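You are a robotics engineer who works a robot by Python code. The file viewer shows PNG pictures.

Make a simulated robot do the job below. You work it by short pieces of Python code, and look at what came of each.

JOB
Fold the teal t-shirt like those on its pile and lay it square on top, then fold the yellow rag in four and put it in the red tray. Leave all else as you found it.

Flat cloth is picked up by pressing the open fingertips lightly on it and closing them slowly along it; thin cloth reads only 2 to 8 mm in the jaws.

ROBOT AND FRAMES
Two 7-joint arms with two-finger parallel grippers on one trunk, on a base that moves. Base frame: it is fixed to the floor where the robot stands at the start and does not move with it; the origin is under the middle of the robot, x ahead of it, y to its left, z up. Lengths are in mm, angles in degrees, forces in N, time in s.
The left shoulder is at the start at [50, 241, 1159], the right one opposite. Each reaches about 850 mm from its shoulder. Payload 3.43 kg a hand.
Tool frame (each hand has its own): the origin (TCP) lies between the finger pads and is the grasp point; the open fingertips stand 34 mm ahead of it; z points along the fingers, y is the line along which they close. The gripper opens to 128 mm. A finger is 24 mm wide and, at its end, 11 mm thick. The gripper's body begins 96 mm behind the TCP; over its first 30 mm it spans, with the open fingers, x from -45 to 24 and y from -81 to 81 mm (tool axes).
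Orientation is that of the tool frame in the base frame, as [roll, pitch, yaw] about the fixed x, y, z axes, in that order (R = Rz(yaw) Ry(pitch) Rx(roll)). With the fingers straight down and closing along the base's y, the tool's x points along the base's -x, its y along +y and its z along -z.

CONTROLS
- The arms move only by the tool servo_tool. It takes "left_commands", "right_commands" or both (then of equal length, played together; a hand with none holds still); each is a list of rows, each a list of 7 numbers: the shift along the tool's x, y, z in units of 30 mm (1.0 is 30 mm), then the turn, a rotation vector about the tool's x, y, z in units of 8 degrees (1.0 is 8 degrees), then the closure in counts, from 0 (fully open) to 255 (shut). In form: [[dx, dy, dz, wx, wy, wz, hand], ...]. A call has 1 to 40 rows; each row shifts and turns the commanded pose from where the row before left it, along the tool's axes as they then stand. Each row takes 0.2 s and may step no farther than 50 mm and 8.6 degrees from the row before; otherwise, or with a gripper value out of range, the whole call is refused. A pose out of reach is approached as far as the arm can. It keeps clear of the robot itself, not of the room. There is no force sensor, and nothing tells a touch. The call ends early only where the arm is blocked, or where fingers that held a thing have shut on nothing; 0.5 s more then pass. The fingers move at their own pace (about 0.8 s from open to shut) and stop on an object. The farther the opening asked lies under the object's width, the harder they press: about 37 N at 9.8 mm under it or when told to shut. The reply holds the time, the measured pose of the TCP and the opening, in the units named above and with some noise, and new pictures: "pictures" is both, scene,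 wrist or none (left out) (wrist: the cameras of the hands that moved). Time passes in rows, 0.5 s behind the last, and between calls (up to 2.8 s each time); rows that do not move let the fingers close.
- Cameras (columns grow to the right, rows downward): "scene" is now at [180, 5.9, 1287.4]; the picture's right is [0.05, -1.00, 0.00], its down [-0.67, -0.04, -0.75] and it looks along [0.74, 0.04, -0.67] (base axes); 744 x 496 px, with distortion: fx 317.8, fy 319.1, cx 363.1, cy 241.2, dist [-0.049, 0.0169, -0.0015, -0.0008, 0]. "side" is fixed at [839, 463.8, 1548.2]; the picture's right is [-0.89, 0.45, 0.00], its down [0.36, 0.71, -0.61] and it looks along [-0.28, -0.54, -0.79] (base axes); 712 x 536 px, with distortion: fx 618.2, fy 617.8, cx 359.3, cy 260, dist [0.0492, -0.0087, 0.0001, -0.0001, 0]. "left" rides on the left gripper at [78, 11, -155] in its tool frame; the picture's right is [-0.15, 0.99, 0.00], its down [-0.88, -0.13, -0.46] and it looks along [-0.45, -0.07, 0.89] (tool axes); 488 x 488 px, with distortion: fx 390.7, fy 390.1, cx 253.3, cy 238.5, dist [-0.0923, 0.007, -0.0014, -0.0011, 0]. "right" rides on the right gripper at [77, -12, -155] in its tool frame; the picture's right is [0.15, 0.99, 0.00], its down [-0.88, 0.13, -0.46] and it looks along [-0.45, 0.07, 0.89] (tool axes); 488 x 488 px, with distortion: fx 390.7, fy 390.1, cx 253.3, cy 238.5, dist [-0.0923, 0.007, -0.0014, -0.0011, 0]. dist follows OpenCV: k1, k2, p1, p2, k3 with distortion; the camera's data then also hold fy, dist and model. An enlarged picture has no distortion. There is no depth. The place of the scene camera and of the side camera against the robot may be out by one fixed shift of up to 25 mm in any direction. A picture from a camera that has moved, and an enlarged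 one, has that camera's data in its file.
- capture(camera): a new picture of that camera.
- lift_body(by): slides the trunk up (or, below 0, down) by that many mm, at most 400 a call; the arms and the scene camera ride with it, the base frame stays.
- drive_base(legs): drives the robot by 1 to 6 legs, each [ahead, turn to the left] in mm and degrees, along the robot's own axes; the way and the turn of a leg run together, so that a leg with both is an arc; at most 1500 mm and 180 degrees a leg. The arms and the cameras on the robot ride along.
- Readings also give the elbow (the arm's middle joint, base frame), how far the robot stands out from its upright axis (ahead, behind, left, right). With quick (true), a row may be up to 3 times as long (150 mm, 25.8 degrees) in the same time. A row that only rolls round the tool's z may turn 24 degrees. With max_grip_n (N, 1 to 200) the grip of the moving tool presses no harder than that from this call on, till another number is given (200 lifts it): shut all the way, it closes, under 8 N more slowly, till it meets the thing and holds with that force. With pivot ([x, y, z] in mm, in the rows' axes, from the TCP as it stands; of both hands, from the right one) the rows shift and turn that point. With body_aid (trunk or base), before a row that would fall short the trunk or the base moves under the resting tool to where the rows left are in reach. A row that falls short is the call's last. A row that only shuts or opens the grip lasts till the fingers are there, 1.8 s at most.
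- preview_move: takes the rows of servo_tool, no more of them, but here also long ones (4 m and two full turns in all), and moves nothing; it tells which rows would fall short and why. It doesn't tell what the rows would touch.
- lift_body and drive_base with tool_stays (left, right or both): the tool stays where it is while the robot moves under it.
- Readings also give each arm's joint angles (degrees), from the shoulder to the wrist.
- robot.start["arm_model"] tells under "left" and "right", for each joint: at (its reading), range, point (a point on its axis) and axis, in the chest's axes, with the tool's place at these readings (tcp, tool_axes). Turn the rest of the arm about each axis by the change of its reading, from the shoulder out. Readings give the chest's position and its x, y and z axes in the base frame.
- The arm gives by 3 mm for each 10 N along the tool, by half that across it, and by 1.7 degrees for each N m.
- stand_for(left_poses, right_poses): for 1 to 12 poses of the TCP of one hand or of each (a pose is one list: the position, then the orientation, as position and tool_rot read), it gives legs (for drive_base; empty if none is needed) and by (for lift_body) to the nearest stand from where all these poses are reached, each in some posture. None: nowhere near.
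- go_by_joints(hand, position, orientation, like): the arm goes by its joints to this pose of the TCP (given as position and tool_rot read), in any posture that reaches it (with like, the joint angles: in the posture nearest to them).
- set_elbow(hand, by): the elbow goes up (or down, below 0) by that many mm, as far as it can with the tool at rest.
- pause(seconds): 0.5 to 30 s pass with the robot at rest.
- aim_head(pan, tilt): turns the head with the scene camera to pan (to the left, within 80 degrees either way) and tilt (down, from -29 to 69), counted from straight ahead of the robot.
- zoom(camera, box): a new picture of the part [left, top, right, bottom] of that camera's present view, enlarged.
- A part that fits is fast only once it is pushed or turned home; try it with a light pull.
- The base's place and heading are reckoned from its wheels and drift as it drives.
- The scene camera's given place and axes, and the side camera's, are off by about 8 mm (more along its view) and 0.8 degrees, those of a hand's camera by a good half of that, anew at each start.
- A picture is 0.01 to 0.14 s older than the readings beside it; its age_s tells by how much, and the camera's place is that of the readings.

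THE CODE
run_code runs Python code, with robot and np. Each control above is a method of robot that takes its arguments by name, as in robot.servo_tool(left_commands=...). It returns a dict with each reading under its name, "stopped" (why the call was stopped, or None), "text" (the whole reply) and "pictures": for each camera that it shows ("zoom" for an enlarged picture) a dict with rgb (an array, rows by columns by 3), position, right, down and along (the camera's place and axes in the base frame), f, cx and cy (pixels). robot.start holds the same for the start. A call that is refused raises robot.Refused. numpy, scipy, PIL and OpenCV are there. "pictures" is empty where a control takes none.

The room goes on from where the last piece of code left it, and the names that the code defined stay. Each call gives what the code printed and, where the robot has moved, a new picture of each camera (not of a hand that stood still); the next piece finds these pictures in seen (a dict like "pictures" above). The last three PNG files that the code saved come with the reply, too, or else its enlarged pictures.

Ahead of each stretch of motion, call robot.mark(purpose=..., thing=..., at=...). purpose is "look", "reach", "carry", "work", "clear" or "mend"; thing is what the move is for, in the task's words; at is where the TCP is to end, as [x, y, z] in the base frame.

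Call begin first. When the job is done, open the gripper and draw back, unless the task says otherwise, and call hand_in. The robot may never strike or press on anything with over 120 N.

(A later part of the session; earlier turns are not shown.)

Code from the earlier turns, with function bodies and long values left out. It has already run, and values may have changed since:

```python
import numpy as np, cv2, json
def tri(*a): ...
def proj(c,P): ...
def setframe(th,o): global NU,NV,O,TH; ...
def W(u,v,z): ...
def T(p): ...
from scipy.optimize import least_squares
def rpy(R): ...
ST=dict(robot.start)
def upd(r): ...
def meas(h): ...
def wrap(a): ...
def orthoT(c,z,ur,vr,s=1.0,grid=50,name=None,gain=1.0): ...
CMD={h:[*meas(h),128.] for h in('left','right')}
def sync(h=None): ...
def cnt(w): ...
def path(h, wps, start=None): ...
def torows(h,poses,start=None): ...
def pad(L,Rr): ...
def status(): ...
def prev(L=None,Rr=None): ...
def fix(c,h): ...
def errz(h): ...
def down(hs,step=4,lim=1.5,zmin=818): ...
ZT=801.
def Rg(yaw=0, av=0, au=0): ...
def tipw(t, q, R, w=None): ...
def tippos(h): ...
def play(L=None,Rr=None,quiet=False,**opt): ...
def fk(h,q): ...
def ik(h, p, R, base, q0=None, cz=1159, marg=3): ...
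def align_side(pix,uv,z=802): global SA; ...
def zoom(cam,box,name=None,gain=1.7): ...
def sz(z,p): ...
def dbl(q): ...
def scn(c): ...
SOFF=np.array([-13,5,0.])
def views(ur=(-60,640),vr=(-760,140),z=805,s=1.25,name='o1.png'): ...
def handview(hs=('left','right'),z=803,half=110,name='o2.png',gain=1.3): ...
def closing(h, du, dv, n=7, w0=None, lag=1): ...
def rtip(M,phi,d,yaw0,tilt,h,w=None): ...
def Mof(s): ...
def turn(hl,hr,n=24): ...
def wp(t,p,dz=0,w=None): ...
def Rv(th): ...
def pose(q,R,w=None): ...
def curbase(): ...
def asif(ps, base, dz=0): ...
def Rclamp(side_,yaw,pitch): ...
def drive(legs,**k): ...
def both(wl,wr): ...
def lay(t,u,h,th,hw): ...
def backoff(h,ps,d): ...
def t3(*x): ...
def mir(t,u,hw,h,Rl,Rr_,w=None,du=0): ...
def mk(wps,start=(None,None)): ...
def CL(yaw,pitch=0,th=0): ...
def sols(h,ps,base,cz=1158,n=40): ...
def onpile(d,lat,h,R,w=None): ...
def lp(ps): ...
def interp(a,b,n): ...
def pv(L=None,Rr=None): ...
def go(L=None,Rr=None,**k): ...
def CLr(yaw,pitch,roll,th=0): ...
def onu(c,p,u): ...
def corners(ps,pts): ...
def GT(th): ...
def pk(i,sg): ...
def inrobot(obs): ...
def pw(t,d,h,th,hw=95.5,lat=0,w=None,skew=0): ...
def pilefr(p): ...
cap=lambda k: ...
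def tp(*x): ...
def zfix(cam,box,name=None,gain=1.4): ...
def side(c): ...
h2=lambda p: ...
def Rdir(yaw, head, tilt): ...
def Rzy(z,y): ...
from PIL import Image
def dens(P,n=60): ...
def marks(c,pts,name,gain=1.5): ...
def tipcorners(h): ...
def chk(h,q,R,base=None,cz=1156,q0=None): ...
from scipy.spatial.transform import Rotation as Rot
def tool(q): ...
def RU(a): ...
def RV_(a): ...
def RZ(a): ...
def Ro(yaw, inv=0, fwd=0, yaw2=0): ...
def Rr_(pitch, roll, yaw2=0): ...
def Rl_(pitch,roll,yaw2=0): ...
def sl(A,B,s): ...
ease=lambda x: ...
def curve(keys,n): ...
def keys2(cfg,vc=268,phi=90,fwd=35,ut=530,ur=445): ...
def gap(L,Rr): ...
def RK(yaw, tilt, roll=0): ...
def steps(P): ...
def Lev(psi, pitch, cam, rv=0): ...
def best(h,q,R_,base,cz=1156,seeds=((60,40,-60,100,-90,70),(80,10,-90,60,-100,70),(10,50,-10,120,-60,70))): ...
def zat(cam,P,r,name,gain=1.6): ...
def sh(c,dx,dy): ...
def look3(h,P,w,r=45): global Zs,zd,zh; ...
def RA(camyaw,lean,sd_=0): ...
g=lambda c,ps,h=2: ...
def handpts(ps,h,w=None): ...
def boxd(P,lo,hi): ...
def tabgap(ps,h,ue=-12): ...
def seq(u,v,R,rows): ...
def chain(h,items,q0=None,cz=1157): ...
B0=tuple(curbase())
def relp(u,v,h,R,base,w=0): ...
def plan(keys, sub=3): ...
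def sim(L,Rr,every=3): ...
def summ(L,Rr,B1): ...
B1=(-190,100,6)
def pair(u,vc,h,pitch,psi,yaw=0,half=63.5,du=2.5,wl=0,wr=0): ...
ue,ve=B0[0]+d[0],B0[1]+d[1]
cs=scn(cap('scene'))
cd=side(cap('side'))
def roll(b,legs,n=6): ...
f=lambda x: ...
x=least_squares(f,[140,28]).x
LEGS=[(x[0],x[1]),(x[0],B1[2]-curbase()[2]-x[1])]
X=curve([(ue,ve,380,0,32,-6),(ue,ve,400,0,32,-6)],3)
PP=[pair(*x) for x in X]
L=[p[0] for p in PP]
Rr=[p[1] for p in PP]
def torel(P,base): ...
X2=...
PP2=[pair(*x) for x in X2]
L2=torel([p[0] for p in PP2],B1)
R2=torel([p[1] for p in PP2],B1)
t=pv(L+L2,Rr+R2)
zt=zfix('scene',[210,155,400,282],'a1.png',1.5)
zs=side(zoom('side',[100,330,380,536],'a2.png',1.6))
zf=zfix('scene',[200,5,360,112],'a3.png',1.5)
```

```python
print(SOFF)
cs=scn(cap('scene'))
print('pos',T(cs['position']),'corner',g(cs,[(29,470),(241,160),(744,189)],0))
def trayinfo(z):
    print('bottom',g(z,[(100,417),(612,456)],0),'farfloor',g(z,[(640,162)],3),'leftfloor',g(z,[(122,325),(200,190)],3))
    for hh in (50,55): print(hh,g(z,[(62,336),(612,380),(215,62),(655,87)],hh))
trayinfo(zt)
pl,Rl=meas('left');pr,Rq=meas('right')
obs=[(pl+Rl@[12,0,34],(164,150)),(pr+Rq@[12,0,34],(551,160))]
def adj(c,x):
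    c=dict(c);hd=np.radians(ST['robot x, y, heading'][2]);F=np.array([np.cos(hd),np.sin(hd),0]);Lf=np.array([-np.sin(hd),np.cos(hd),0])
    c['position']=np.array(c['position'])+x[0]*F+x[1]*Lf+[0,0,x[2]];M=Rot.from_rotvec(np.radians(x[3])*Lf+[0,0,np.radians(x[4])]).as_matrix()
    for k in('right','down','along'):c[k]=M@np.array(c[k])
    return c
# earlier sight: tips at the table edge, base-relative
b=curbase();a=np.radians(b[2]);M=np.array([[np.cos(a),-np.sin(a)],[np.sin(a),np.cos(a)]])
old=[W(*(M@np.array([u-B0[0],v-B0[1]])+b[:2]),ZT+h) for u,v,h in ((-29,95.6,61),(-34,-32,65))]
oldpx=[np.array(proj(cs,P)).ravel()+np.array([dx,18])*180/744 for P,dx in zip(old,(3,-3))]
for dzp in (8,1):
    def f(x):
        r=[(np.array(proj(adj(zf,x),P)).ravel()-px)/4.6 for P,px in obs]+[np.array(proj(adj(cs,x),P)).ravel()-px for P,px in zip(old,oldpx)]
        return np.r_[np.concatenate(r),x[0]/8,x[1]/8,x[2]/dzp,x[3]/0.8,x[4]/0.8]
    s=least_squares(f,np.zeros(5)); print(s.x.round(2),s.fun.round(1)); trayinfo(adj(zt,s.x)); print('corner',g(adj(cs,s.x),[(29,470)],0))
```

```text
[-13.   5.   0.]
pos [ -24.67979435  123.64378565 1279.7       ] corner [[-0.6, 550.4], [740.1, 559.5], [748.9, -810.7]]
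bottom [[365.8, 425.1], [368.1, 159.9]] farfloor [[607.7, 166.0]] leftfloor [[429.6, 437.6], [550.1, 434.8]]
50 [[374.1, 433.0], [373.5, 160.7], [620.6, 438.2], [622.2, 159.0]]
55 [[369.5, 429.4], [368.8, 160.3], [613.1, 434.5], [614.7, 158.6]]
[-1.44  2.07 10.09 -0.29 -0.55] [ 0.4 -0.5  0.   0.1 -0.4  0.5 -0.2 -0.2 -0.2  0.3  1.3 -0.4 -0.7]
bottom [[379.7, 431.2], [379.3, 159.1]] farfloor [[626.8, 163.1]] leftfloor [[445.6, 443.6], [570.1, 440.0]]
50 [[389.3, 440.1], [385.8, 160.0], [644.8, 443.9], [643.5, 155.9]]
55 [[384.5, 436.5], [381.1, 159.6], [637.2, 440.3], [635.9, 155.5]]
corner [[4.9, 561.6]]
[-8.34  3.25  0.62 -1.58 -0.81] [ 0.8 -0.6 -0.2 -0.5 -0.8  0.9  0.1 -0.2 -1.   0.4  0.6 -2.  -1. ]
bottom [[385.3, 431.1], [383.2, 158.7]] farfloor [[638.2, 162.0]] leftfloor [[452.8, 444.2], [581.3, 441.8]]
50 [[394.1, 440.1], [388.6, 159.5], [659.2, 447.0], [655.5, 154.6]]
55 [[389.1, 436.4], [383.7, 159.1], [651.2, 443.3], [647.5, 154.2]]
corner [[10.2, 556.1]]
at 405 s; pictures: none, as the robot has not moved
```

```python
keys=[(408.4,273.3,397.4,0.3,32),(388,284,362,2,32),(392,290,328,5,32),(445,290,281,13,32),(505,290,230,21,32),(562,290,175,29,32)]
X=curve(keys,22); PP=[pair(*x) for x in X]; L=[p[0] for p in PP]; Rr=[p[1] for p in PP]
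X2=curve([keys[-1],(578,290,140,34,32),(510,290,95,46,32),(445,290,22,54,32)],14); PP2=[pair(*x) for x in X2]
t=pv(L+[p[0] for p in PP2],Rr+[p[1] for p in PP2]); print(t,steps(L),np.linalg.norm(L[0][0]-CMD['left'][0]))
if 'every row' in t:
    robot.mark(purpose='work',thing='yellow rag',at=[float(x) for x in L[-1][0]])
    r=go(L,Rr)
    zt=zfix('scene',[210,155,400,282],'a1.png',1.5)
```

```text
every row is in reach (np.float64(19.217570696292498), np.float64(2.0726074617311596)) 8.607980144900182
left uvz [539.8 371.7 990.2] err [0.5 0.2 0.2] rot err 0.2 w 2.5 q [91.2, 37.4, -108.1, 58.3, -18.6, 23.0, -142.2] elbow [  76.  545. 1156.]
right uvz [534.3 208.4 990.4] err [-0.  -0.1  0.4] rot err 0.2 w 2.6 q [101.6, 9.8, -124.5, 70.0, 24.8, -19.8, -155.5] elbow [ 195. -138. 1208.]
base [-190.  102.] 5.8 chest z 1157.2 t 409.4
tips [565.1 353.7 175.3] [559.5 226.4 175.5]
at 410 s; pictures: scene, right, left, side, a1.png
```

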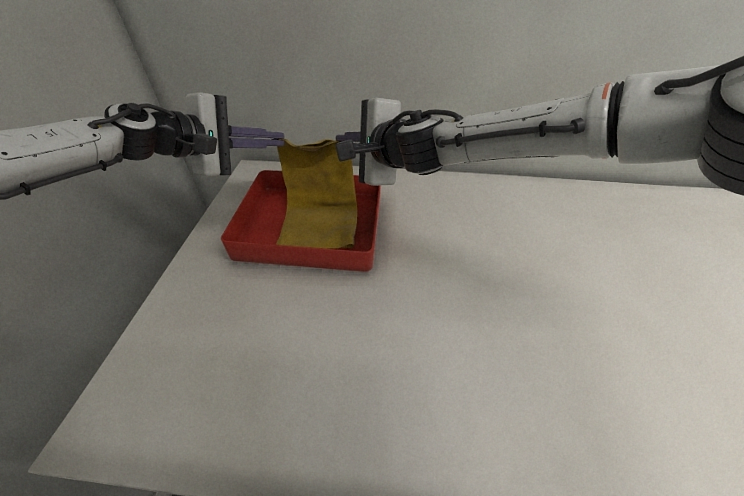

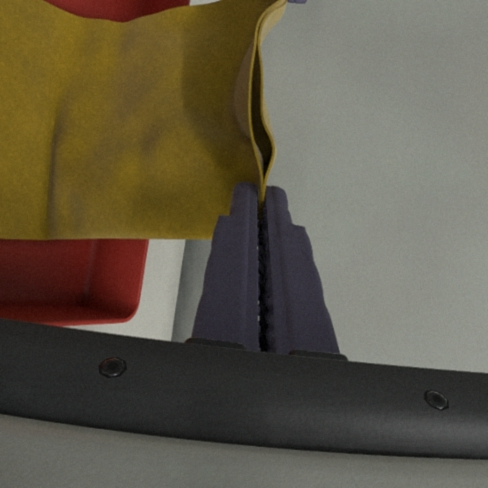

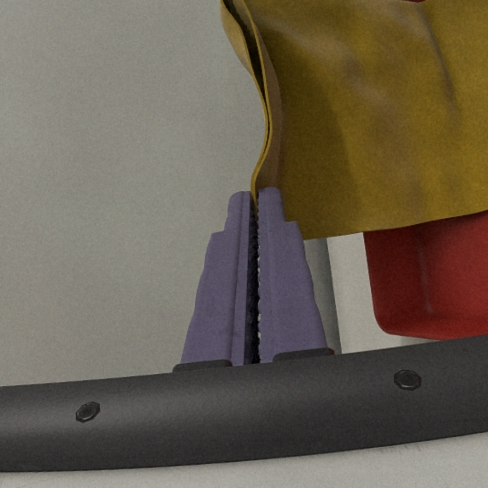

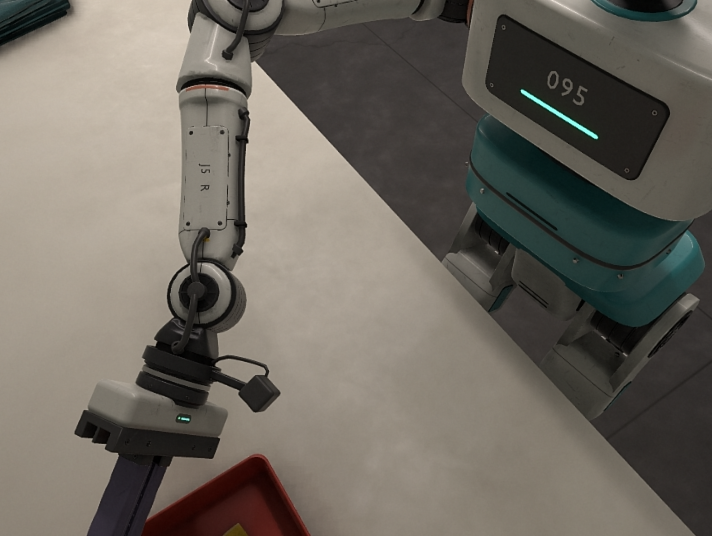

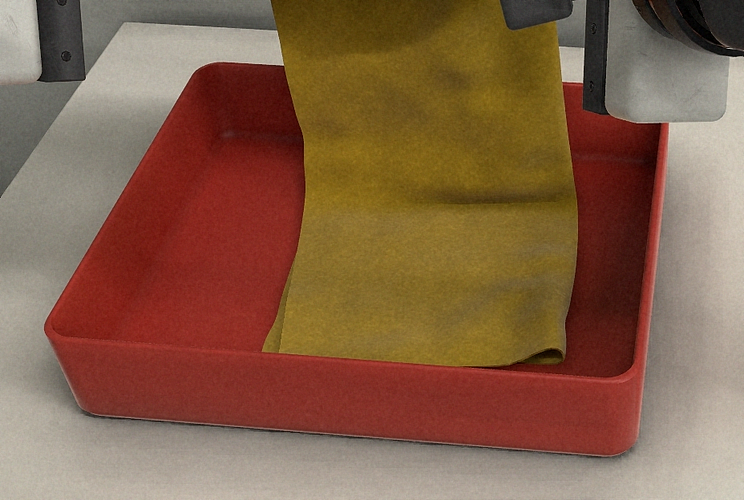

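```python
cl=fix(cap('left'),'left'); cr=fix(cap('right'),'right')
for hh in (50,55): print(hh,'far rim L',g(cl,[(364,240),(372,300)],hh),'R',g(cr,[(149,245),(139,300)],hh),'left rim',g(cl,[(400,336),(440,338)],hh),'right rim',g(cr,[(100,323),(60,325)],hh))
print('far floor L',g(cl,[(417,240),(427,305)],5),'R',g(cr,[(97,245),(90,295)],5))
print('table far edge',g(cl,[(327,240),(340,340)],0),g(cr,[(185,245),(173,330)],0))
zf=zfix('scene',[260,120,370,194],'a1.png',1.5)
for h in ('left','right'):
    p,R=meas(h); print(h,[np.array(proj(zf,p+R@np.array([x,y,34]))).round().ravel().tolist() for x in (-12,12) for y in (0,)])
ze=zfix('scene',[265,200,375,274],'a2.png',1.7)
zs=side(zoom('side',[170,436,303,536],'a3.png',1.8))
```

```text
50 far rim L [[635.2, 368.0], [636.0, 417.6]] R [[629.6, 201.6], [626.9, 156.5]] left rim [[609.6, 445.2], [571.9, 443.9]] right rim [[588.3, 140.4], [554.0, 141.3]]
55 far rim L [[629.3, 368.5], [630.0, 416.9]] R [[623.7, 201.4], [621.0, 157.3]] left rim [[604.3, 443.9], [567.4, 442.6]] right rim [[583.4, 141.7], [549.8, 142.5]]
far floor L [[621.0, 373.4], [620.7, 428.5]] R [[617.0, 196.2], [617.4, 153.9]]
table far edge [[759.3, 354.1], [760.5, 470.5]] [[751.0, 210.3], [749.8, 112.5]]
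left [[126.0, 96.0], [177.0, 98.0]]
right [[599.0, 129.0], [525.0, 124.0]]
at 410 s; pictures: a1.png, a2.png, a3.png
```

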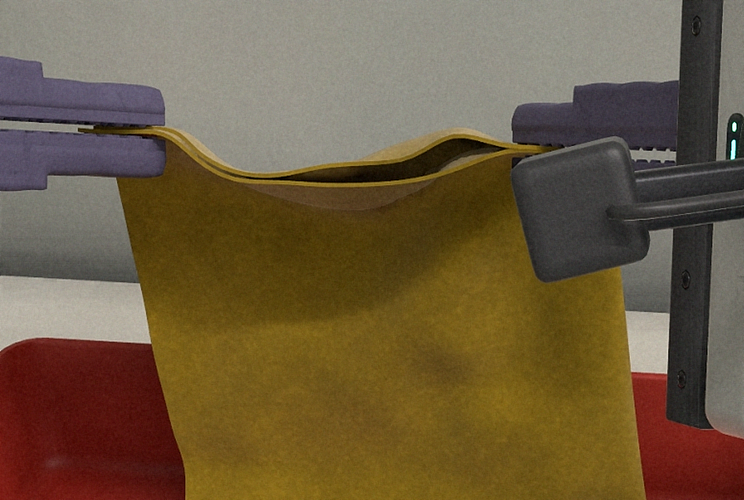

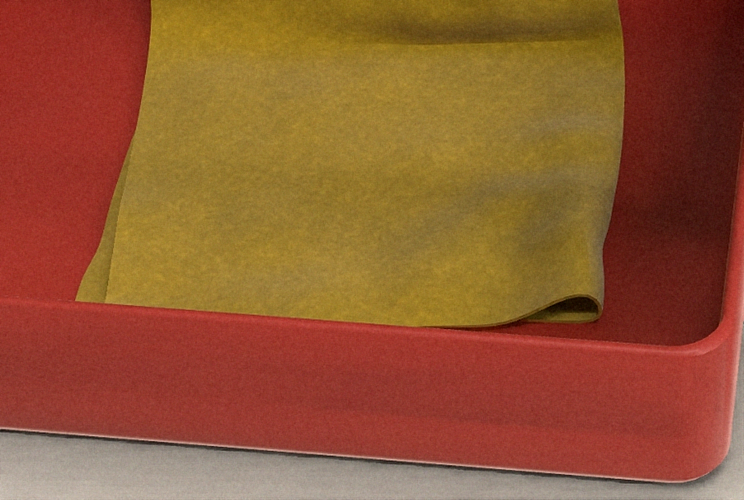

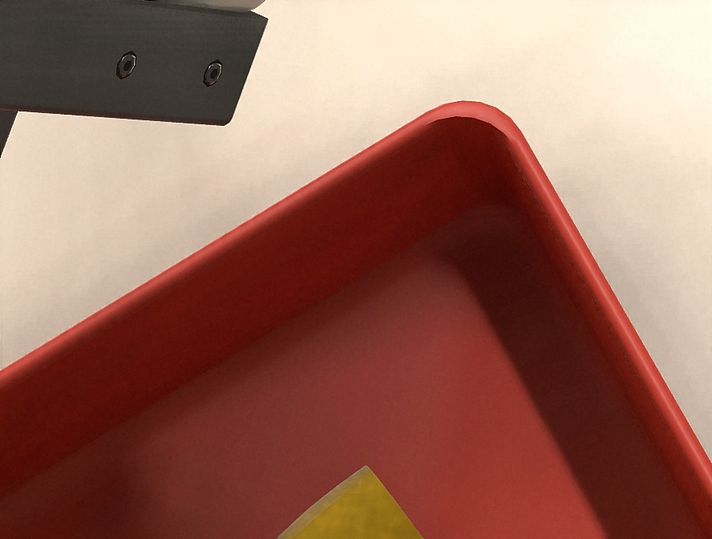

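```python
zf=zfix('scene',[260,120,370,194]); ze=zfix('scene',[265,200,375,274])
pl,Rl=meas('left');pr,Rq=meas('right')
obs2=[(pl+Rl@[12,0,34],(165,130)),(pr+Rq@[12,0,34],(513,146))]
zf0=zfix('scene',[200,5,360,112]); zt=zfix('scene',[210,155,400,282]); cs=scn(cap('scene'))
def f(x):
    r=[(np.array(proj(adj(zf,x),P)).ravel()-px)/6.7 for P,px in obs2]+[(np.array(proj(adj(zf0,x),P)).ravel()-px)/4.6 for P,px in obs]+[np.array(proj(adj(cs,x),P)).ravel()-px for P,px in zip(old,oldpx)]
    return np.r_[np.concatenate(r)*2,x[0]/8,x[1]/8,x[2]/8,x[3]/0.8,x[4]/0.8]
s=least_squares(f,np.zeros(5)); XS=s.x; print(s.x.round(2),s.fun.round(1)); trayinfo(adj(zt,XS))
za=adj(ze,XS)
print('corner',g(za,[(598,321),(525,321)],4),'edge',g(za,[(440,327)],7),'left side',g(za,[(76,300),(105,302),(137,130),(150,30)],5),'right side',g(za,[(604,240),(622,120),(622,40)],7))
print('side: corner',g(zs,[(367,466),(420,535),(285,537)],14),'rim',g(zs,[(560,210),(700,465),(300,185),(10,370)],52))
print('side hand check',[np.array(proj(side(cap('side')),pr+Rq@np.array([x,y,-96]))).round().ravel().tolist() for x in (-45,24) for y in (-81,81)])
```

```text
[ 4.63  2.8  17.51  0.8  -0.61] [ 1.2 -0.3  0.7  2.6 -1.3 -1.2 -0.2  0.5  0.6  0.2 -0.2 -1.2  0.6  0.4
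  2.2  1.  -0.8]
bottom [[375.9, 430.8], [375.6, 159.1]] farfloor [[616.9, 162.6]] leftfloor [[440.6, 442.3], [561.7, 437.1]]
50 [[386.1, 439.6], [382.9, 160.1], [634.0, 439.7], [633.2, 155.4]]
55 [[381.6, 436.1], [378.4, 159.7], [626.7, 436.2], [625.9, 155.1]]
corner [[434.3, 191.5], [432.1, 214.4]] edge [[424.3, 239.8]] left side [[426.5, 357.0], [426.6, 347.6], [507.1, 359.2], [560.2, 368.8]] right side [[467.3, 193.4], [525.9, 194.0], [568.5, 198.7]]
side: corner [[421.0, 189.1], [417.9, 207.3], [441.4, 192.4]] rim [[364.3, 177.4], [365.1, 237.1], [407.2, 143.2], [472.6, 145.2]]
side hand check [[165.0, 439.0], [22.0, 423.0], [217.0, 464.0], [80.0, 455.0]]
at 410 s; pictures: 744_zoom.png, 745_zoom.png, 746_zoom.png
```

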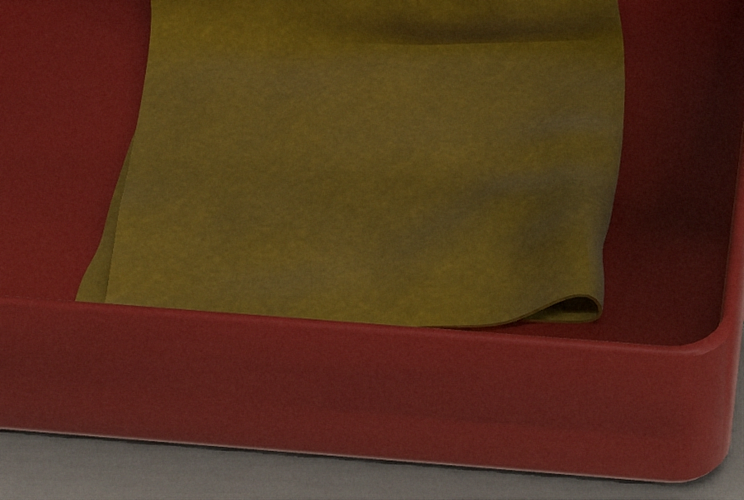

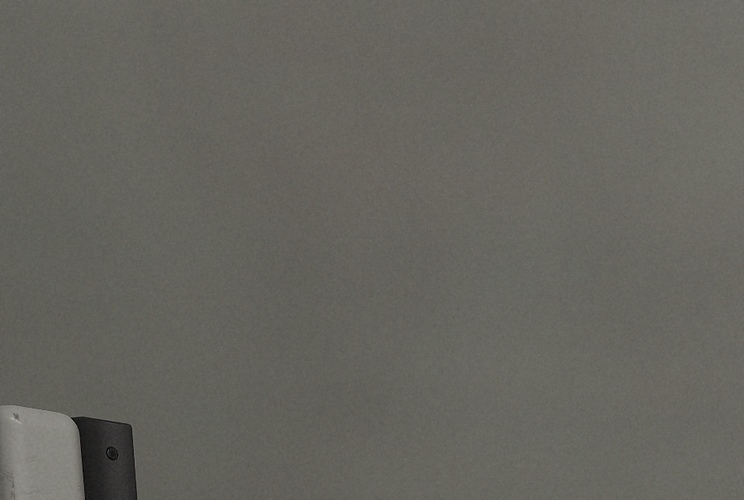

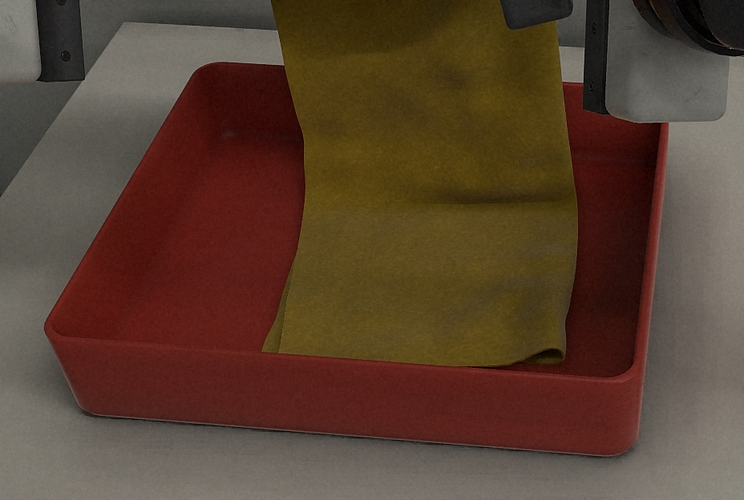

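```python
def dense(ps):
    p,R,w=ps; w=max(w,2.6); P=[]
    for z in np.arange(34,-97,-3):
        t=11 if z>8 else (18 if z>-40 else 23)
        for x in (-13,0,13):
            for sy in (-1,1): P.append([x,sy*(w/2+t),z])
    P+=[[x,y,z] for x in (-45,-10,24) for y in np.linspace(-83,83,12) for z in (-96,-111,-126)]
    Q=p+np.array(P,float)@R.T-O
    return np.c_[Q@NU,Q@NV,Q[:,2]-ZT]
def rimgap(P): 
    return [round(min(boxd(dense(q),(378,138,0),(390,448,55)),boxd(dense(q),(378,138,0),(635,150,55)),boxd(dense(q),(378,436,0),(635,448,55)))) for q in P]
for pe,he in ((60,30),(66,28),(72,26)):
    keys=[(562,290,175,29,32,0,2.5),(572,287,142,36,32,1,2),(535,282,112,47,32,2.5,0),(485,277,75,pe-7,32,3.8,-2),(440,273,he,pe,32,3.8,-3)]
    X=curve(keys,16); PP=[pair(*x[:6],du=x[6]) for x in X]; L=[p[0] for p in PP]; Rr=[p[1] for p in PP]
    print(pe,pv(L,Rr)[:300],rimgap(L[-5:]),rimgap(Rr[-5:]),min(gap(L,Rr)))
    for h,P in (('left',L),('right',Rr)):
        q=np.array(ST[h+'_joint angles'],float)
        for p,R,w in P: r=ik(h,p,R,curbase(),q0=q,cz=1157); q=r[0]
        print(h,r)
```

```text
60 every row is in reach [41, 29, 18, 10, 3] [32, 26, 21, 17, 13] 138
left (array([ 101.,   38., -135.,   76.,  -21.,   23., -112.]), 0.0, array([  68.,  549., 1191.]))
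right (array([ 105.,    5., -144.,   77.,   68.,   -2., -169.]), 12.4, array([ 187., -118., 1221.]))
66 every row is in reach [44, 32, 22, 13, 6] [34, 28, 23, 19, 15] 138
left (array([ 101.,   35., -135.,   69.,  -21.,   32., -108.]), 0.0, array([  79.,  536., 1191.]))
right (array([ 105.,    5., -144.,   78.,   71.,   -2., -169.]), 31.7, array([ 187., -119., 1221.]))
72 every row is in reach [46, 34, 25, 16, 10] [35, 30, 24, 20, 16] 138
left (array([  99.,   31., -136.,   62.,  -19.,   41., -105.]), 0.0, array([  92.,  519., 1187.]))
right (array([ 105.,    5., -144.,   78.,   74.,   -2., -169.]), 51.0, array([ 187., -120., 1221.]))
at 410 s; pictures: scene, side
```

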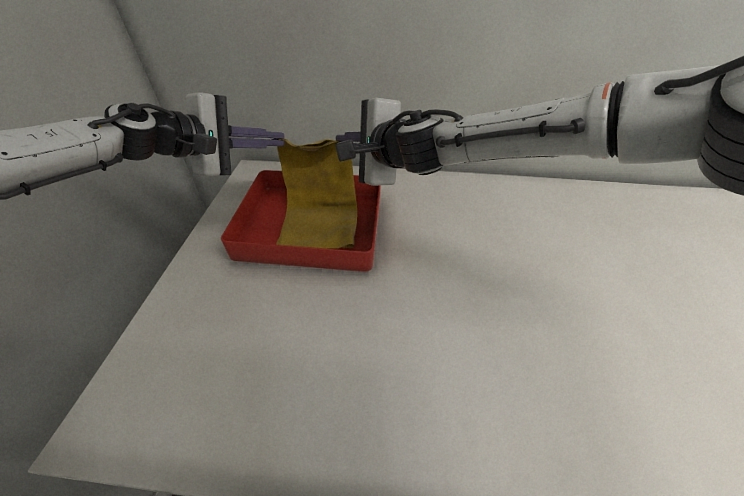

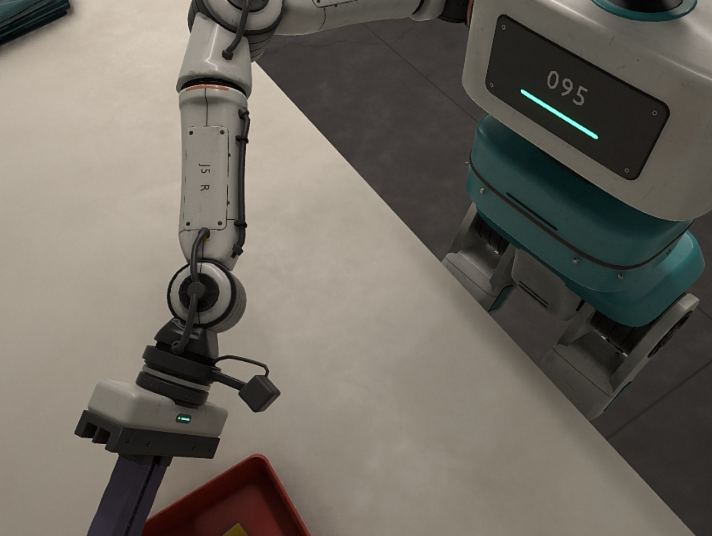

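```python
def one(s,u,v,h,pitch,psi,yaw=0,w=0):
    R=Rot.from_euler('z',yaw,degrees=True).as_matrix()@Lev(-s*psi,pitch,-s); return (W(u,v,ZT+h)-34*R[:,2],R,w)
KL=[(564.5,353.5,175,29,32,0),(572,350.5,142,37,32,1),(532,345.5,112,50,32,2.5),(479,340.5,76,63,32,3.8),(433,336,30,72,32,3.8)]
for pe,ps in ((56,32),(56,38),(58,44)):
    KR=[(559.5,226.5,175,29,32,0),(571,223.5,142,34,32+(ps-32)*.4,1),(538,218.5,112,42,32+(ps-32)*.8,2.5),(491,213.5,76,50,ps,3.8),(447,210,30,pe,ps,3.8)]
    L=[one(1,*x) for x in curve(KL,16)]; Rr=[one(-1,*x) for x in curve(KR,16)]
    print(pe,ps,pv(L,Rr)[:300],rimgap(L[-5:]),rimgap(Rr[-5:]),min(gap(L,Rr)))
    q=np.array(ST['right_joint angles'],float)
    for i,(p,R,w) in enumerate(Rr):
        r=ik('right',p,R,curbase(),q0=q,cz=1157); q=r[0]
        if i%3==0: print(r[:2])
```

```text
56 32 every row is in reach [47, 36, 26, 18, 12] [31, 25, 20, 15, 10] 138
(array([ 101.,    8., -127.,   66.,   28.,  -16., -156.]), 0.0)
(array([ 102.,    3., -136.,   59.,   37.,   -7., -155.]), 0.0)
(array([ 106.,    2., -144.,   65.,   44.,   -2., -152.]), 0.0)
(array([ 107.,    4., -144.,   71.,   64.,   -2., -169.]), 2.1)
(array([ 106.,    5., -144.,   75.,   65.,   -2., -169.]), 1.2)
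(array([ 104.,    5., -143.,   77.,   64.,   -3., -169.]), 0.0)
56 38 every row is in reach [47, 36, 26, 18, 12] [26, 20, 14, 9, 4] 140
(array([ 101.,    8., -126.,   66.,   27.,  -15., -156.]), 0.0)
(array([ 100.,    5., -133.,   58.,   33.,   -4., -155.]), 0.0)
(array([ 102.,    6., -139.,   63.,   37.,    3., -152.]), 0.0)
(array([ 103.,    8., -141.,   69.,   38.,    5., -150.]), 0.0)
(array([ 102.,    9., -141.,   73.,   39.,    4., -149.]), 0.0)
(array([ 100.,   10., -140.,   75.,   39.,    3., -149.]), 0.0)
58 44 every row is in reach [47, 36, 26, 18, 12] [22, 15, 9, 4, 0] 142
(array([ 101.,    8., -126.,   66.,   27.,  -15., -156.]), 0.0)
(array([  98.,    7., -131.,   57.,   30.,   -1., -155.]), 0.0)
(array([  99.,    9., -134.,   60.,   32.,    8., -152.]), 0.0)
(array([  98.,   12., -136.,   65.,   32.,   11., -151.]), 0.0)
(array([  98.,   12., -137.,   69.,   33.,   11., -148.]), 0.0)
(array([  97.,   12., -138.,   70.,   34.,   11., -147.]), 0.0)
at 410 s; pictures: scene, side
```

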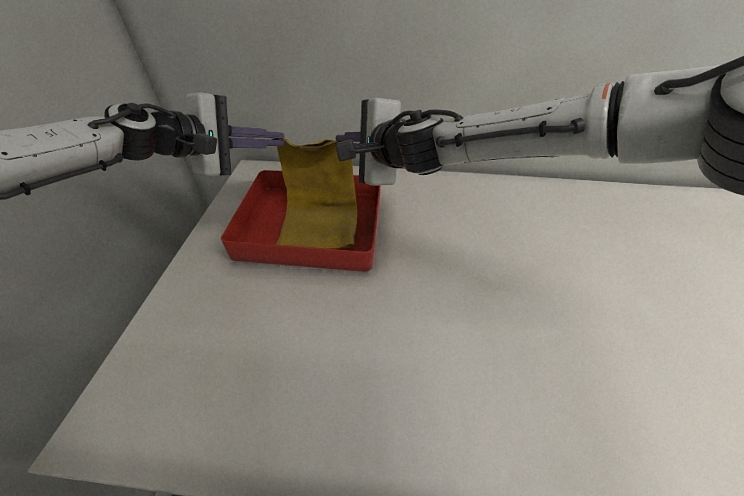

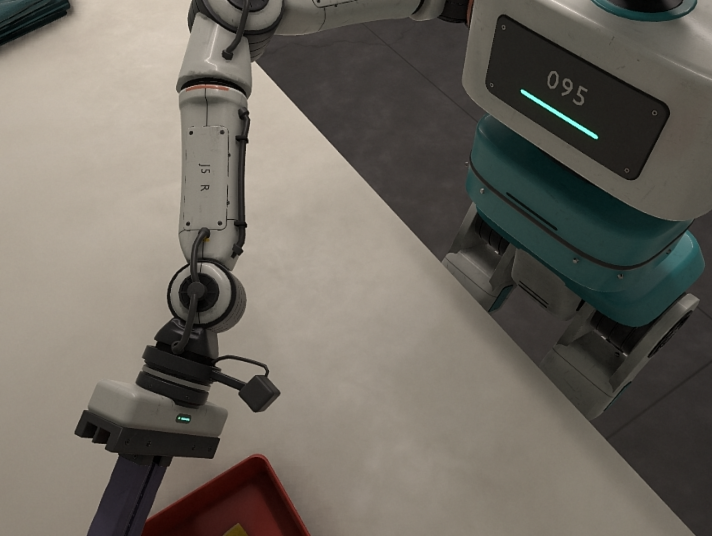

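```python
KL=[(564.5,353.5,175,29,32,0),(572,350.5,142,37,32,1),(532,345.5,112,50,32,2.5),(482,340.5,78,63,32,3.8),(448,337,48,70,32,3.8)]
KR=[(559.5,226.5,175,29,32,0),(571,223.5,142,34,36,1),(538,218.5,112,44,38,2.5),(494,213.5,78,56,38,3.8),(461,211,48,64,36,3.8)]
L=[one(1,*x) for x in curve(KL,18)]; Rr=[one(-1,*x) for x in curve(KR,18)]
Le=[one(1,434,336,30,72,32,3.8)]; Re=[one(-1,447,210,30,67,35,3.8)]
t=pv(L+Le,Rr+Re); print(t,steps(L),steps(Rr),rimgap(L[-4:]+Le),rimgap(Rr[-4:]+Re),min(gap(L,Rr)))
q=np.array(ST['right_joint angles'],float); er=0
for i,(p,R,w) in enumerate(Rr+Re):
    r=ik('right',p,R,curbase(),q0=q,cz=1157); q=r[0]; er=max(er,r[1])
print(q,er)
if 'every row' in t and er<1 and min(rimgap(L)+rimgap(Rr))>14:
    robot.mark(purpose='work',thing='yellow rag',at=[float(x) for x in L[-1][0]])
    r=go(L,Rr)
    zt=zfix('scene',[210,155,400,282],'a1.png',1.6)
```

```text
every row is in reach (np.float64(13.712050848968888), np.float64(3.433050359037187)) (np.float64(12.790818293258399), np.float64(3.0298462659687835)) [50, 43, 36, 31, 12] [32, 28, 26, 24, 14] 141
[ 103.    4. -144.   65.   -2.   17.  -96.] 0
left uvz [437.9 355.  876. ] err [ 0.9  0.7 -0.1] rot err 0.2 w 2.5 q [96.5, 33.1, -124.8, 60.4, -31.5, 43.3, -99.3] elbow [  88.  530. 1177.]
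right uvz [450.9 190.  874.3] err [ 0.6 -0.2  0.6] rot err 0.3 w 2.6 q [105.6, 3.3, -147.8, 66.9, 13.1, 15.5, -109.1] elbow [ 191. -108. 1225.]
base [-190.  102.] 5.8 chest z 1158.0 t 413.8
tips [449.  337.6  48. ] [461.8 210.7  48.6]
at 414 s; pictures: scene, right, left, side, a1.png
```

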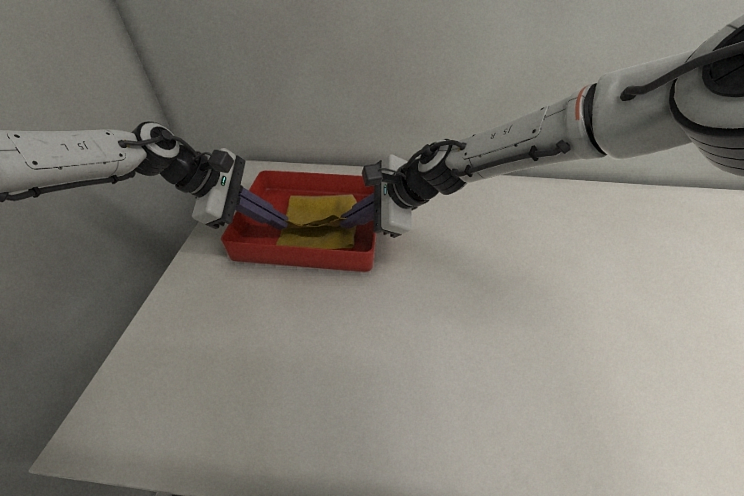

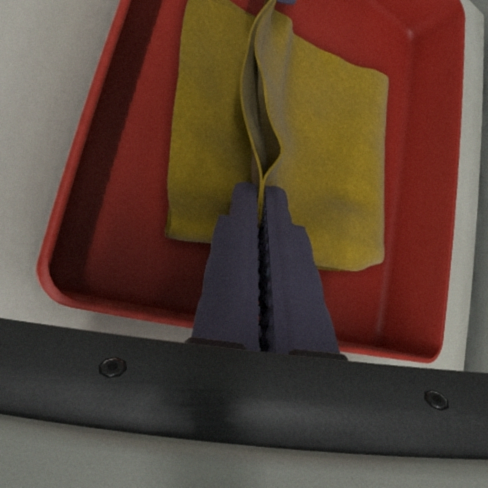

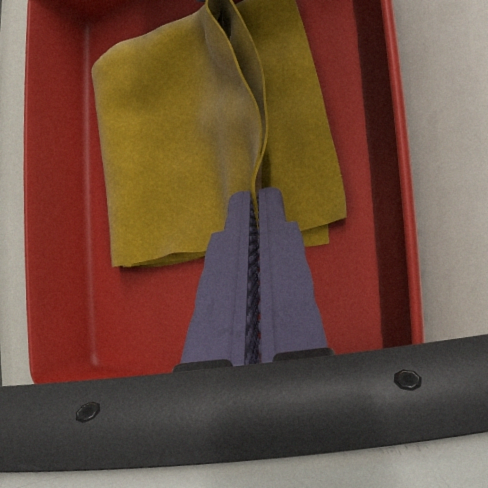

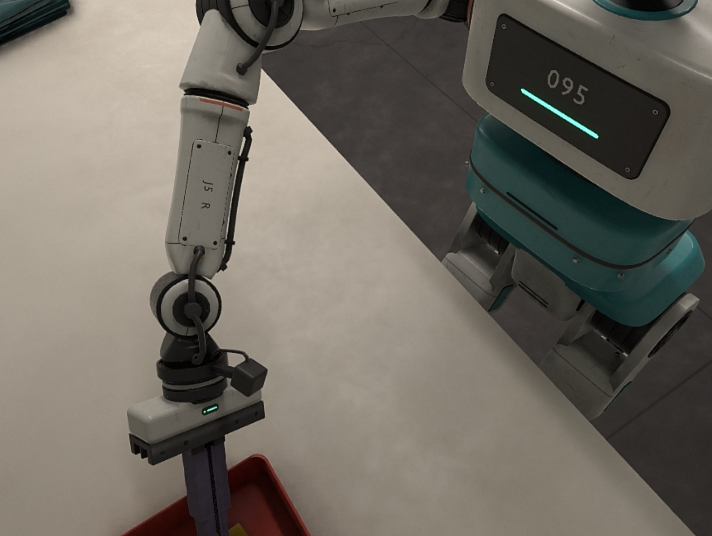

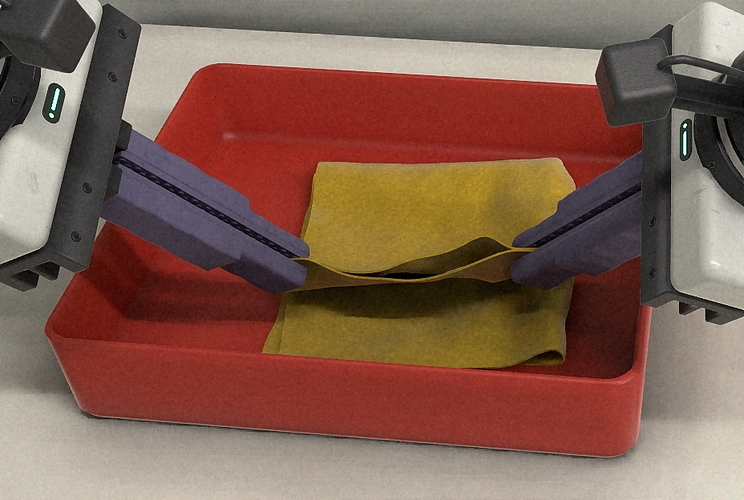

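```python
cl=fix(cap('left'),'left'); cr=fix(cap('right'),'right')
print('L: near-left corners',g(cl,[(347,218),(329,243)],6),'near edge',g(cl,[(320,100),(296,2)],8),'fold left',g(cl,[(111,265),(107,210)],12),'fold right',g(cl,[(92,68)],18),'left side',g(cl,[(130,266),(200,258),(305,245)],6))
print('R: near-right',g(cr,[(166,235),(168,200)],10),'near edge',g(cr,[(178,80),(188,2)],8),'fold right',g(cr,[(383,262),(385,200)],16),'fold left',g(cr,[(388,76)],12),'right side',g(cr,[(210,242),(325,270),(360,269)],10))
print('fold corners tri',t3((cl,(111,265)),(cr,(388,76))),t3((cl,(93,68)),(cr,(383,262))))
for hh in (50,55): print(hh,'near rim inner L',g(cl,[(398,150),(412,300)],hh),'R',g(cr,[(92,110),(52,260)],hh))
a=orthoT(cl,ZT+8,(370,640),(140,410),s=0.5,grid=20,gain=1.5); b=orthoT(cr,ZT+8,(370,640),(140,410),s=0.5,grid=20,gain=1.5)
Image.fromarray(np.hstack([a,b])).save('o1.png')
```

```text
L: near-left corners [[411.6, 341.4], [423.5, 355.0]] near edge [[421.2, 267.9], [430.7, 198.6]] fold left [[590.6, 357.7], [592.5, 315.1]] fold right [[599.6, 199.4]] left side [[577.1, 359.3], [513.9, 357.6], [438.4, 355.0]]
R: near-right [[429.7, 189.0], [426.5, 208.6]] near edge [[416.4, 281.7], [410.2, 335.5]] fold right [[597.8, 208.9], [592.3, 257.4]] fold left [[585.6, 367.7]] right side [[456.6, 191.4], [546.5, 192.5], [580.4, 200.0]]
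fold corners tri (array([577., 358.,  23.]), [1.9, 1.9]) (array([588., 207.,  26.]), [1.1, 1.1])
50 near rim inner L [[377.0, 318.0], [376.8, 385.9]] R [[373.9, 227.4], [374.4, 161.9]]
55 near rim inner L [[376.7, 319.3], [376.5, 385.4]] R [[373.7, 225.4], [374.2, 161.8]]
at 414 s; pictures: o1.png
```

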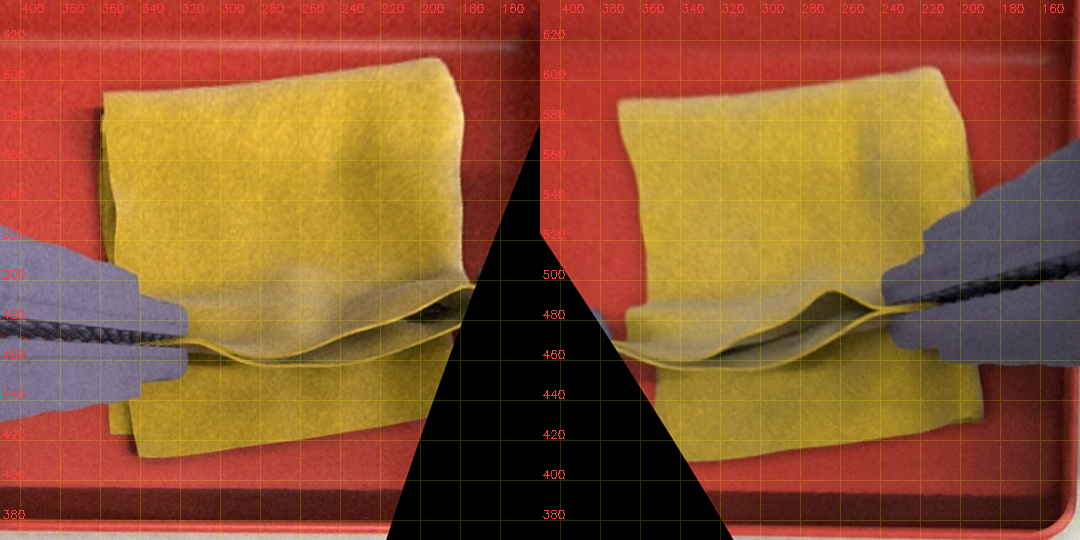

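```python
def rimgap(P): 
    return [round(min(boxd(dense(q),(368,138,0),(381,448,55)),boxd(dense(q),(368,138,0),(635,150,55)),boxd(dense(q),(368,436,0),(635,448,55)))) for q in P]
L=[one(1,*x) for x in curve([KL[-1],(433,335,25,70,32,3.8)],4)]; Rr=[one(-1,*x) for x in curve([KR[-1],(448,209,26,64,36,3.8)],4)]
L+=[one(1,433,335,25,70,32,3.8,w=20)]; Rr+=[one(-1,448,209,26,64,36,3.8,w=20)]
print(rimgap(L),rimgap(Rr),[dense(q)[:,2].min().round() for q in (L[-1],Rr[-1])])
if min(rimgap(L)+rimgap(Rr))>5:
    robot.mark(purpose='work',thing='yellow rag',at=[float(x) for x in L[-1][0]])
    r=go(L,Rr)
    zt=zfix('scene',[240,175,390,275],'a1.png',1.7)
```

```text
[35, 28, 21, 16, 8] [21, 16, 11, 8, 4] [np.float64(11.0), np.float64(10.0)]
at 414 s; pictures: none, as the robot has not moved
```

```python
def nearest(q):
    P=dense(q);out=[]
    for lo,hi in (((368,138,0),(381,448,55)),((368,138,0),(635,150,55))):
        d=np.linalg.norm(np.maximum(np.maximum(np.array(lo)-P,P-np.array(hi)),0),axis=1);i=d.argmin();out.append((round(d[i]),P[i].round().tolist()))
    return out
print(nearest(Rr[-1]),nearest(L[-1]))
for h_,pe,ps in ((26,64,32),(28,66,33),(28,68,32),(28,68,30)):
    q=one(-1,448,209,h_,pe,ps,3.8,w=18); print(h_,pe,ps,nearest(q),ik('right',q[0],q[1],curbase(),cz=1158,marg=0.5)[:2])
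print(g(cr,[(100,312),(180,324),(380,358)],53),g(cr,[(100,303),(180,314),(380,347)],53))
```

```text
[(18, [395.0, 161.0, 66.0]), (4, [399.0, 151.0, 59.0])] [(8, [388.0, 377.0, 59.0]), (173, [412.0, 323.0, 24.0])]
26 64 32 [(19, [398.0, 155.0, 63.0]), (9, [398.0, 155.0, 63.0])] (array([ 104.,    2., -146.,   69.,   -7.,   12.,  -90.]), 0.0)
28 66 33 [(22, [400.0, 154.0, 66.0]), (11, [407.0, 159.0, 61.0])] (array([ 104.,    2., -146.,   66.,   -2.,   15.,  -94.]), 0.0)
28 68 32 [(24, [401.0, 155.0, 69.0]), (13, [408.0, 160.0, 63.0])] (array([ 104.,    1., -146.,   64.,   -5.,   19.,  -89.]), 0.0)
28 68 30 [(24, [400.0, 157.0, 70.0]), (15, [408.0, 163.0, 62.0])] (array([ 104.,    0., -146.,   64.,  -12.,   19.,  -82.]), 0.0)
[[396.7, 145.1], [431.8, 145.1], [564.2, 140.6]] [[395.9, 148.7], [430.9, 149.5], [562.9, 147.2]]
at 414 s; pictures: none, as the robot has not moved
```

```python
L=[one(1,*x) for x in curve([KL[-1],(433,335,26,72,31,3.8)],4)]; Rr=[one(-1,*x) for x in curve([KR[-1],(448,209,27,68,32,3.8)],4)]
L+=[one(1,433,335,26,72,31,3.8,w=18)]; Rr+=[one(-1,448,209,27,68,32,3.8,w=18)]
print(rimgap(L),rimgap(Rr))
if min(rimgap(L)+rimgap(Rr))>7:
    robot.mark(purpose='work',thing='yellow rag',at=[float(x) for x in L[-1][0]])
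    r=go(L,Rr)
    zt=zfix('scene',[240,175,390,275],'a1.png',1.7)
```

```text
[35, 29, 23, 19, 11] [22, 19, 16, 15, 13]
left uvz [423.7 352.2 855.1] err [0.9 0.3 0.4] rot err 0.3 w 18.5 q [95.8, 33.3, -126.2, 62.6, -32.6, 41.9, -97.3] elbow [  87.  531. 1173.]
right uvz [439.1 190.  854.8] err [ 0.7 -0.3  0.1] rot err 0.3 w 17.6 q [104.7, 1.4, -147.8, 65.7, -1.2, 17.6, -92.2] elbow [ 191.  -98. 1220.]
base [-190.  102.] 5.8 chest z 1158.0 t 415.3
tips [433.8 335.1  26.4] [448.7 208.9  27.2]
at 415 s; pictures: scene, right, left, side, a1.png
```

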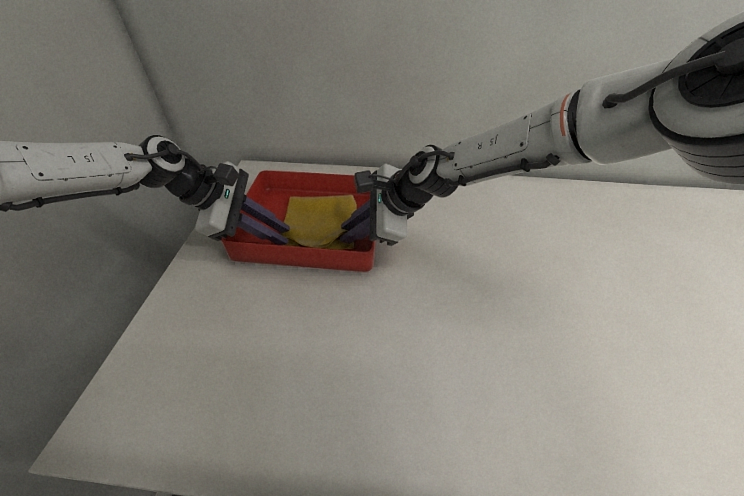

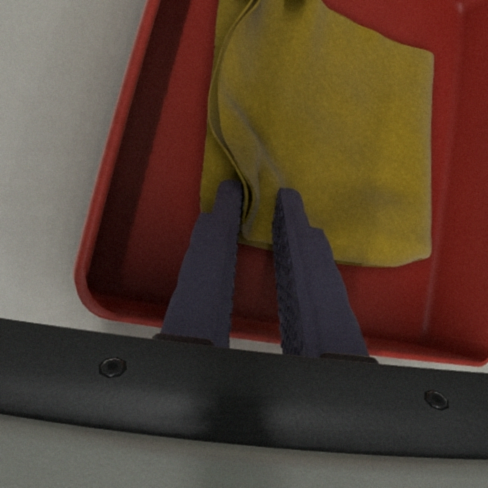

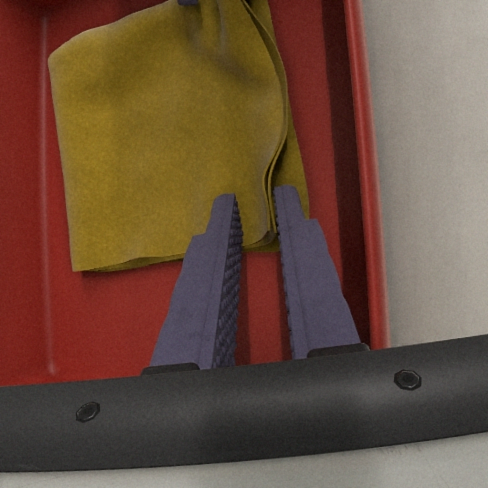

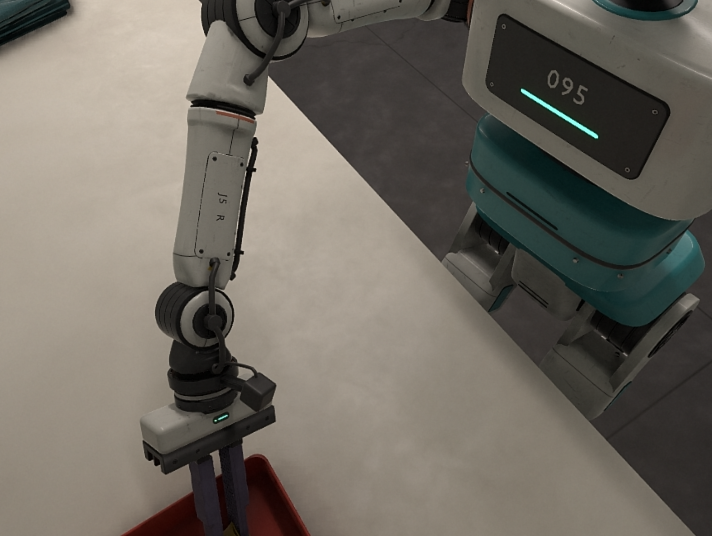

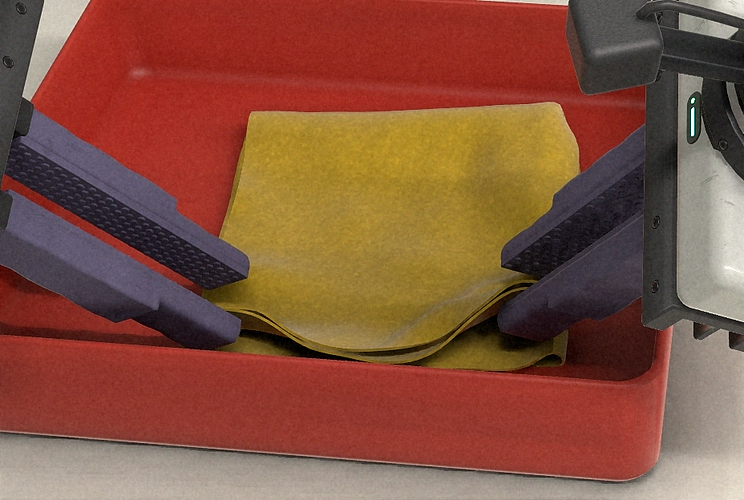

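```python
def axis_tip(s,k,d):
    q=one(s,*k); t=T(q[0]+(34-d)*q[1][:,2])-[0,0,ZT]; return tuple(t)
kl=(433,335,26,72,31,3.8); kr=(448,209,27,68,32,3.8)
KL3=[kl+(18,),axis_tip(1,kl,30)+kl[3:]+(18,),axis_tip(1,kl,70)+kl[3:]+(24,),(385,392,150,62,32,2,85),(345,400,200,52,32,0,128)]
KR3=[kr+(18,),axis_tip(-1,kr,30)+kr[3:]+(18,),axis_tip(-1,kr,70)+kr[3:]+(24,),(395,140,150,58,35,2,85),(355,110,200,48,37,0,128)]
L=[one(1,*x) for x in curve(KL3,14)]; Rr=[one(-1,*x) for x in curve(KR3,14)]
t=pv(L,Rr); print(t,rimgap(L),rimgap(Rr),steps(L),steps(Rr),min(gap(L,Rr)))
for h,P in (('left',L),('right',Rr)):
    q=np.array(ST[h+'_joint angles'],float); er=0
    for p,R,w in P: r=ik(h,p,R,curbase(),q0=q,cz=1158,marg=0.5); q=r[0]; er=max(er,r[1])
    print(h,r,er)
if 'every row' in t and min(rimgap(L)+rimgap(Rr))>7:
    robot.mark(purpose='clear',thing='yellow rag',at=[float(x) for x in L[-1][0]])
    r=go(L,Rr)
    zt=zfix('scene',[210,155,400,282],'a1.png',1.7)
```

```text
every row is in reach [11, 11, 11, 17, 17, 27, 40, 53, 67, 81, 94, 105, 114, 122] [13, 13, 13, 14, 15, 27, 40, 51, 62, 76, 88, 99, 109, 116] (np.float64(19.49736453777538), np.float64(3.3729317843823705)) (np.float64(20.488513433183172), np.float64(3.377251500359757)) 144
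left (array([ 128.,   67., -133.,  101.,  -49.,   38.,  -95.]), 0.0, array([ -78.,  636., 1230.])) 0
right (array([ 120.,   44., -125.,  121., -127.,   26.,    6.]), 0.0, array([ 111., -316., 1267.])) 0
left uvz [ 328.4  417.9 1023.7] err [ 1.1 -0.1 -0. ] rot err 0.2 w 128.0 q [120.9, 68.9, -124.0, 101.3, -53.9, 40.7, -92.3] elbow [ -77.  640. 1213.]
right uvz [ 337.    89.6 1021.9] err [0.2 0.1 0.7] rot err 0.3 w 128.0 q [121.1, 44.6, -125.6, 121.7, -128.0, 26.6, 6.8] elbow [ 114. -317. 1267.]
base [-190.  102.] 5.8 chest z 1157.2 t 419.1
tips [346.  399.8 200. ] [355.2 110.1 200.8]
at 419 s; pictures: scene, right, left, side, a1.png
```

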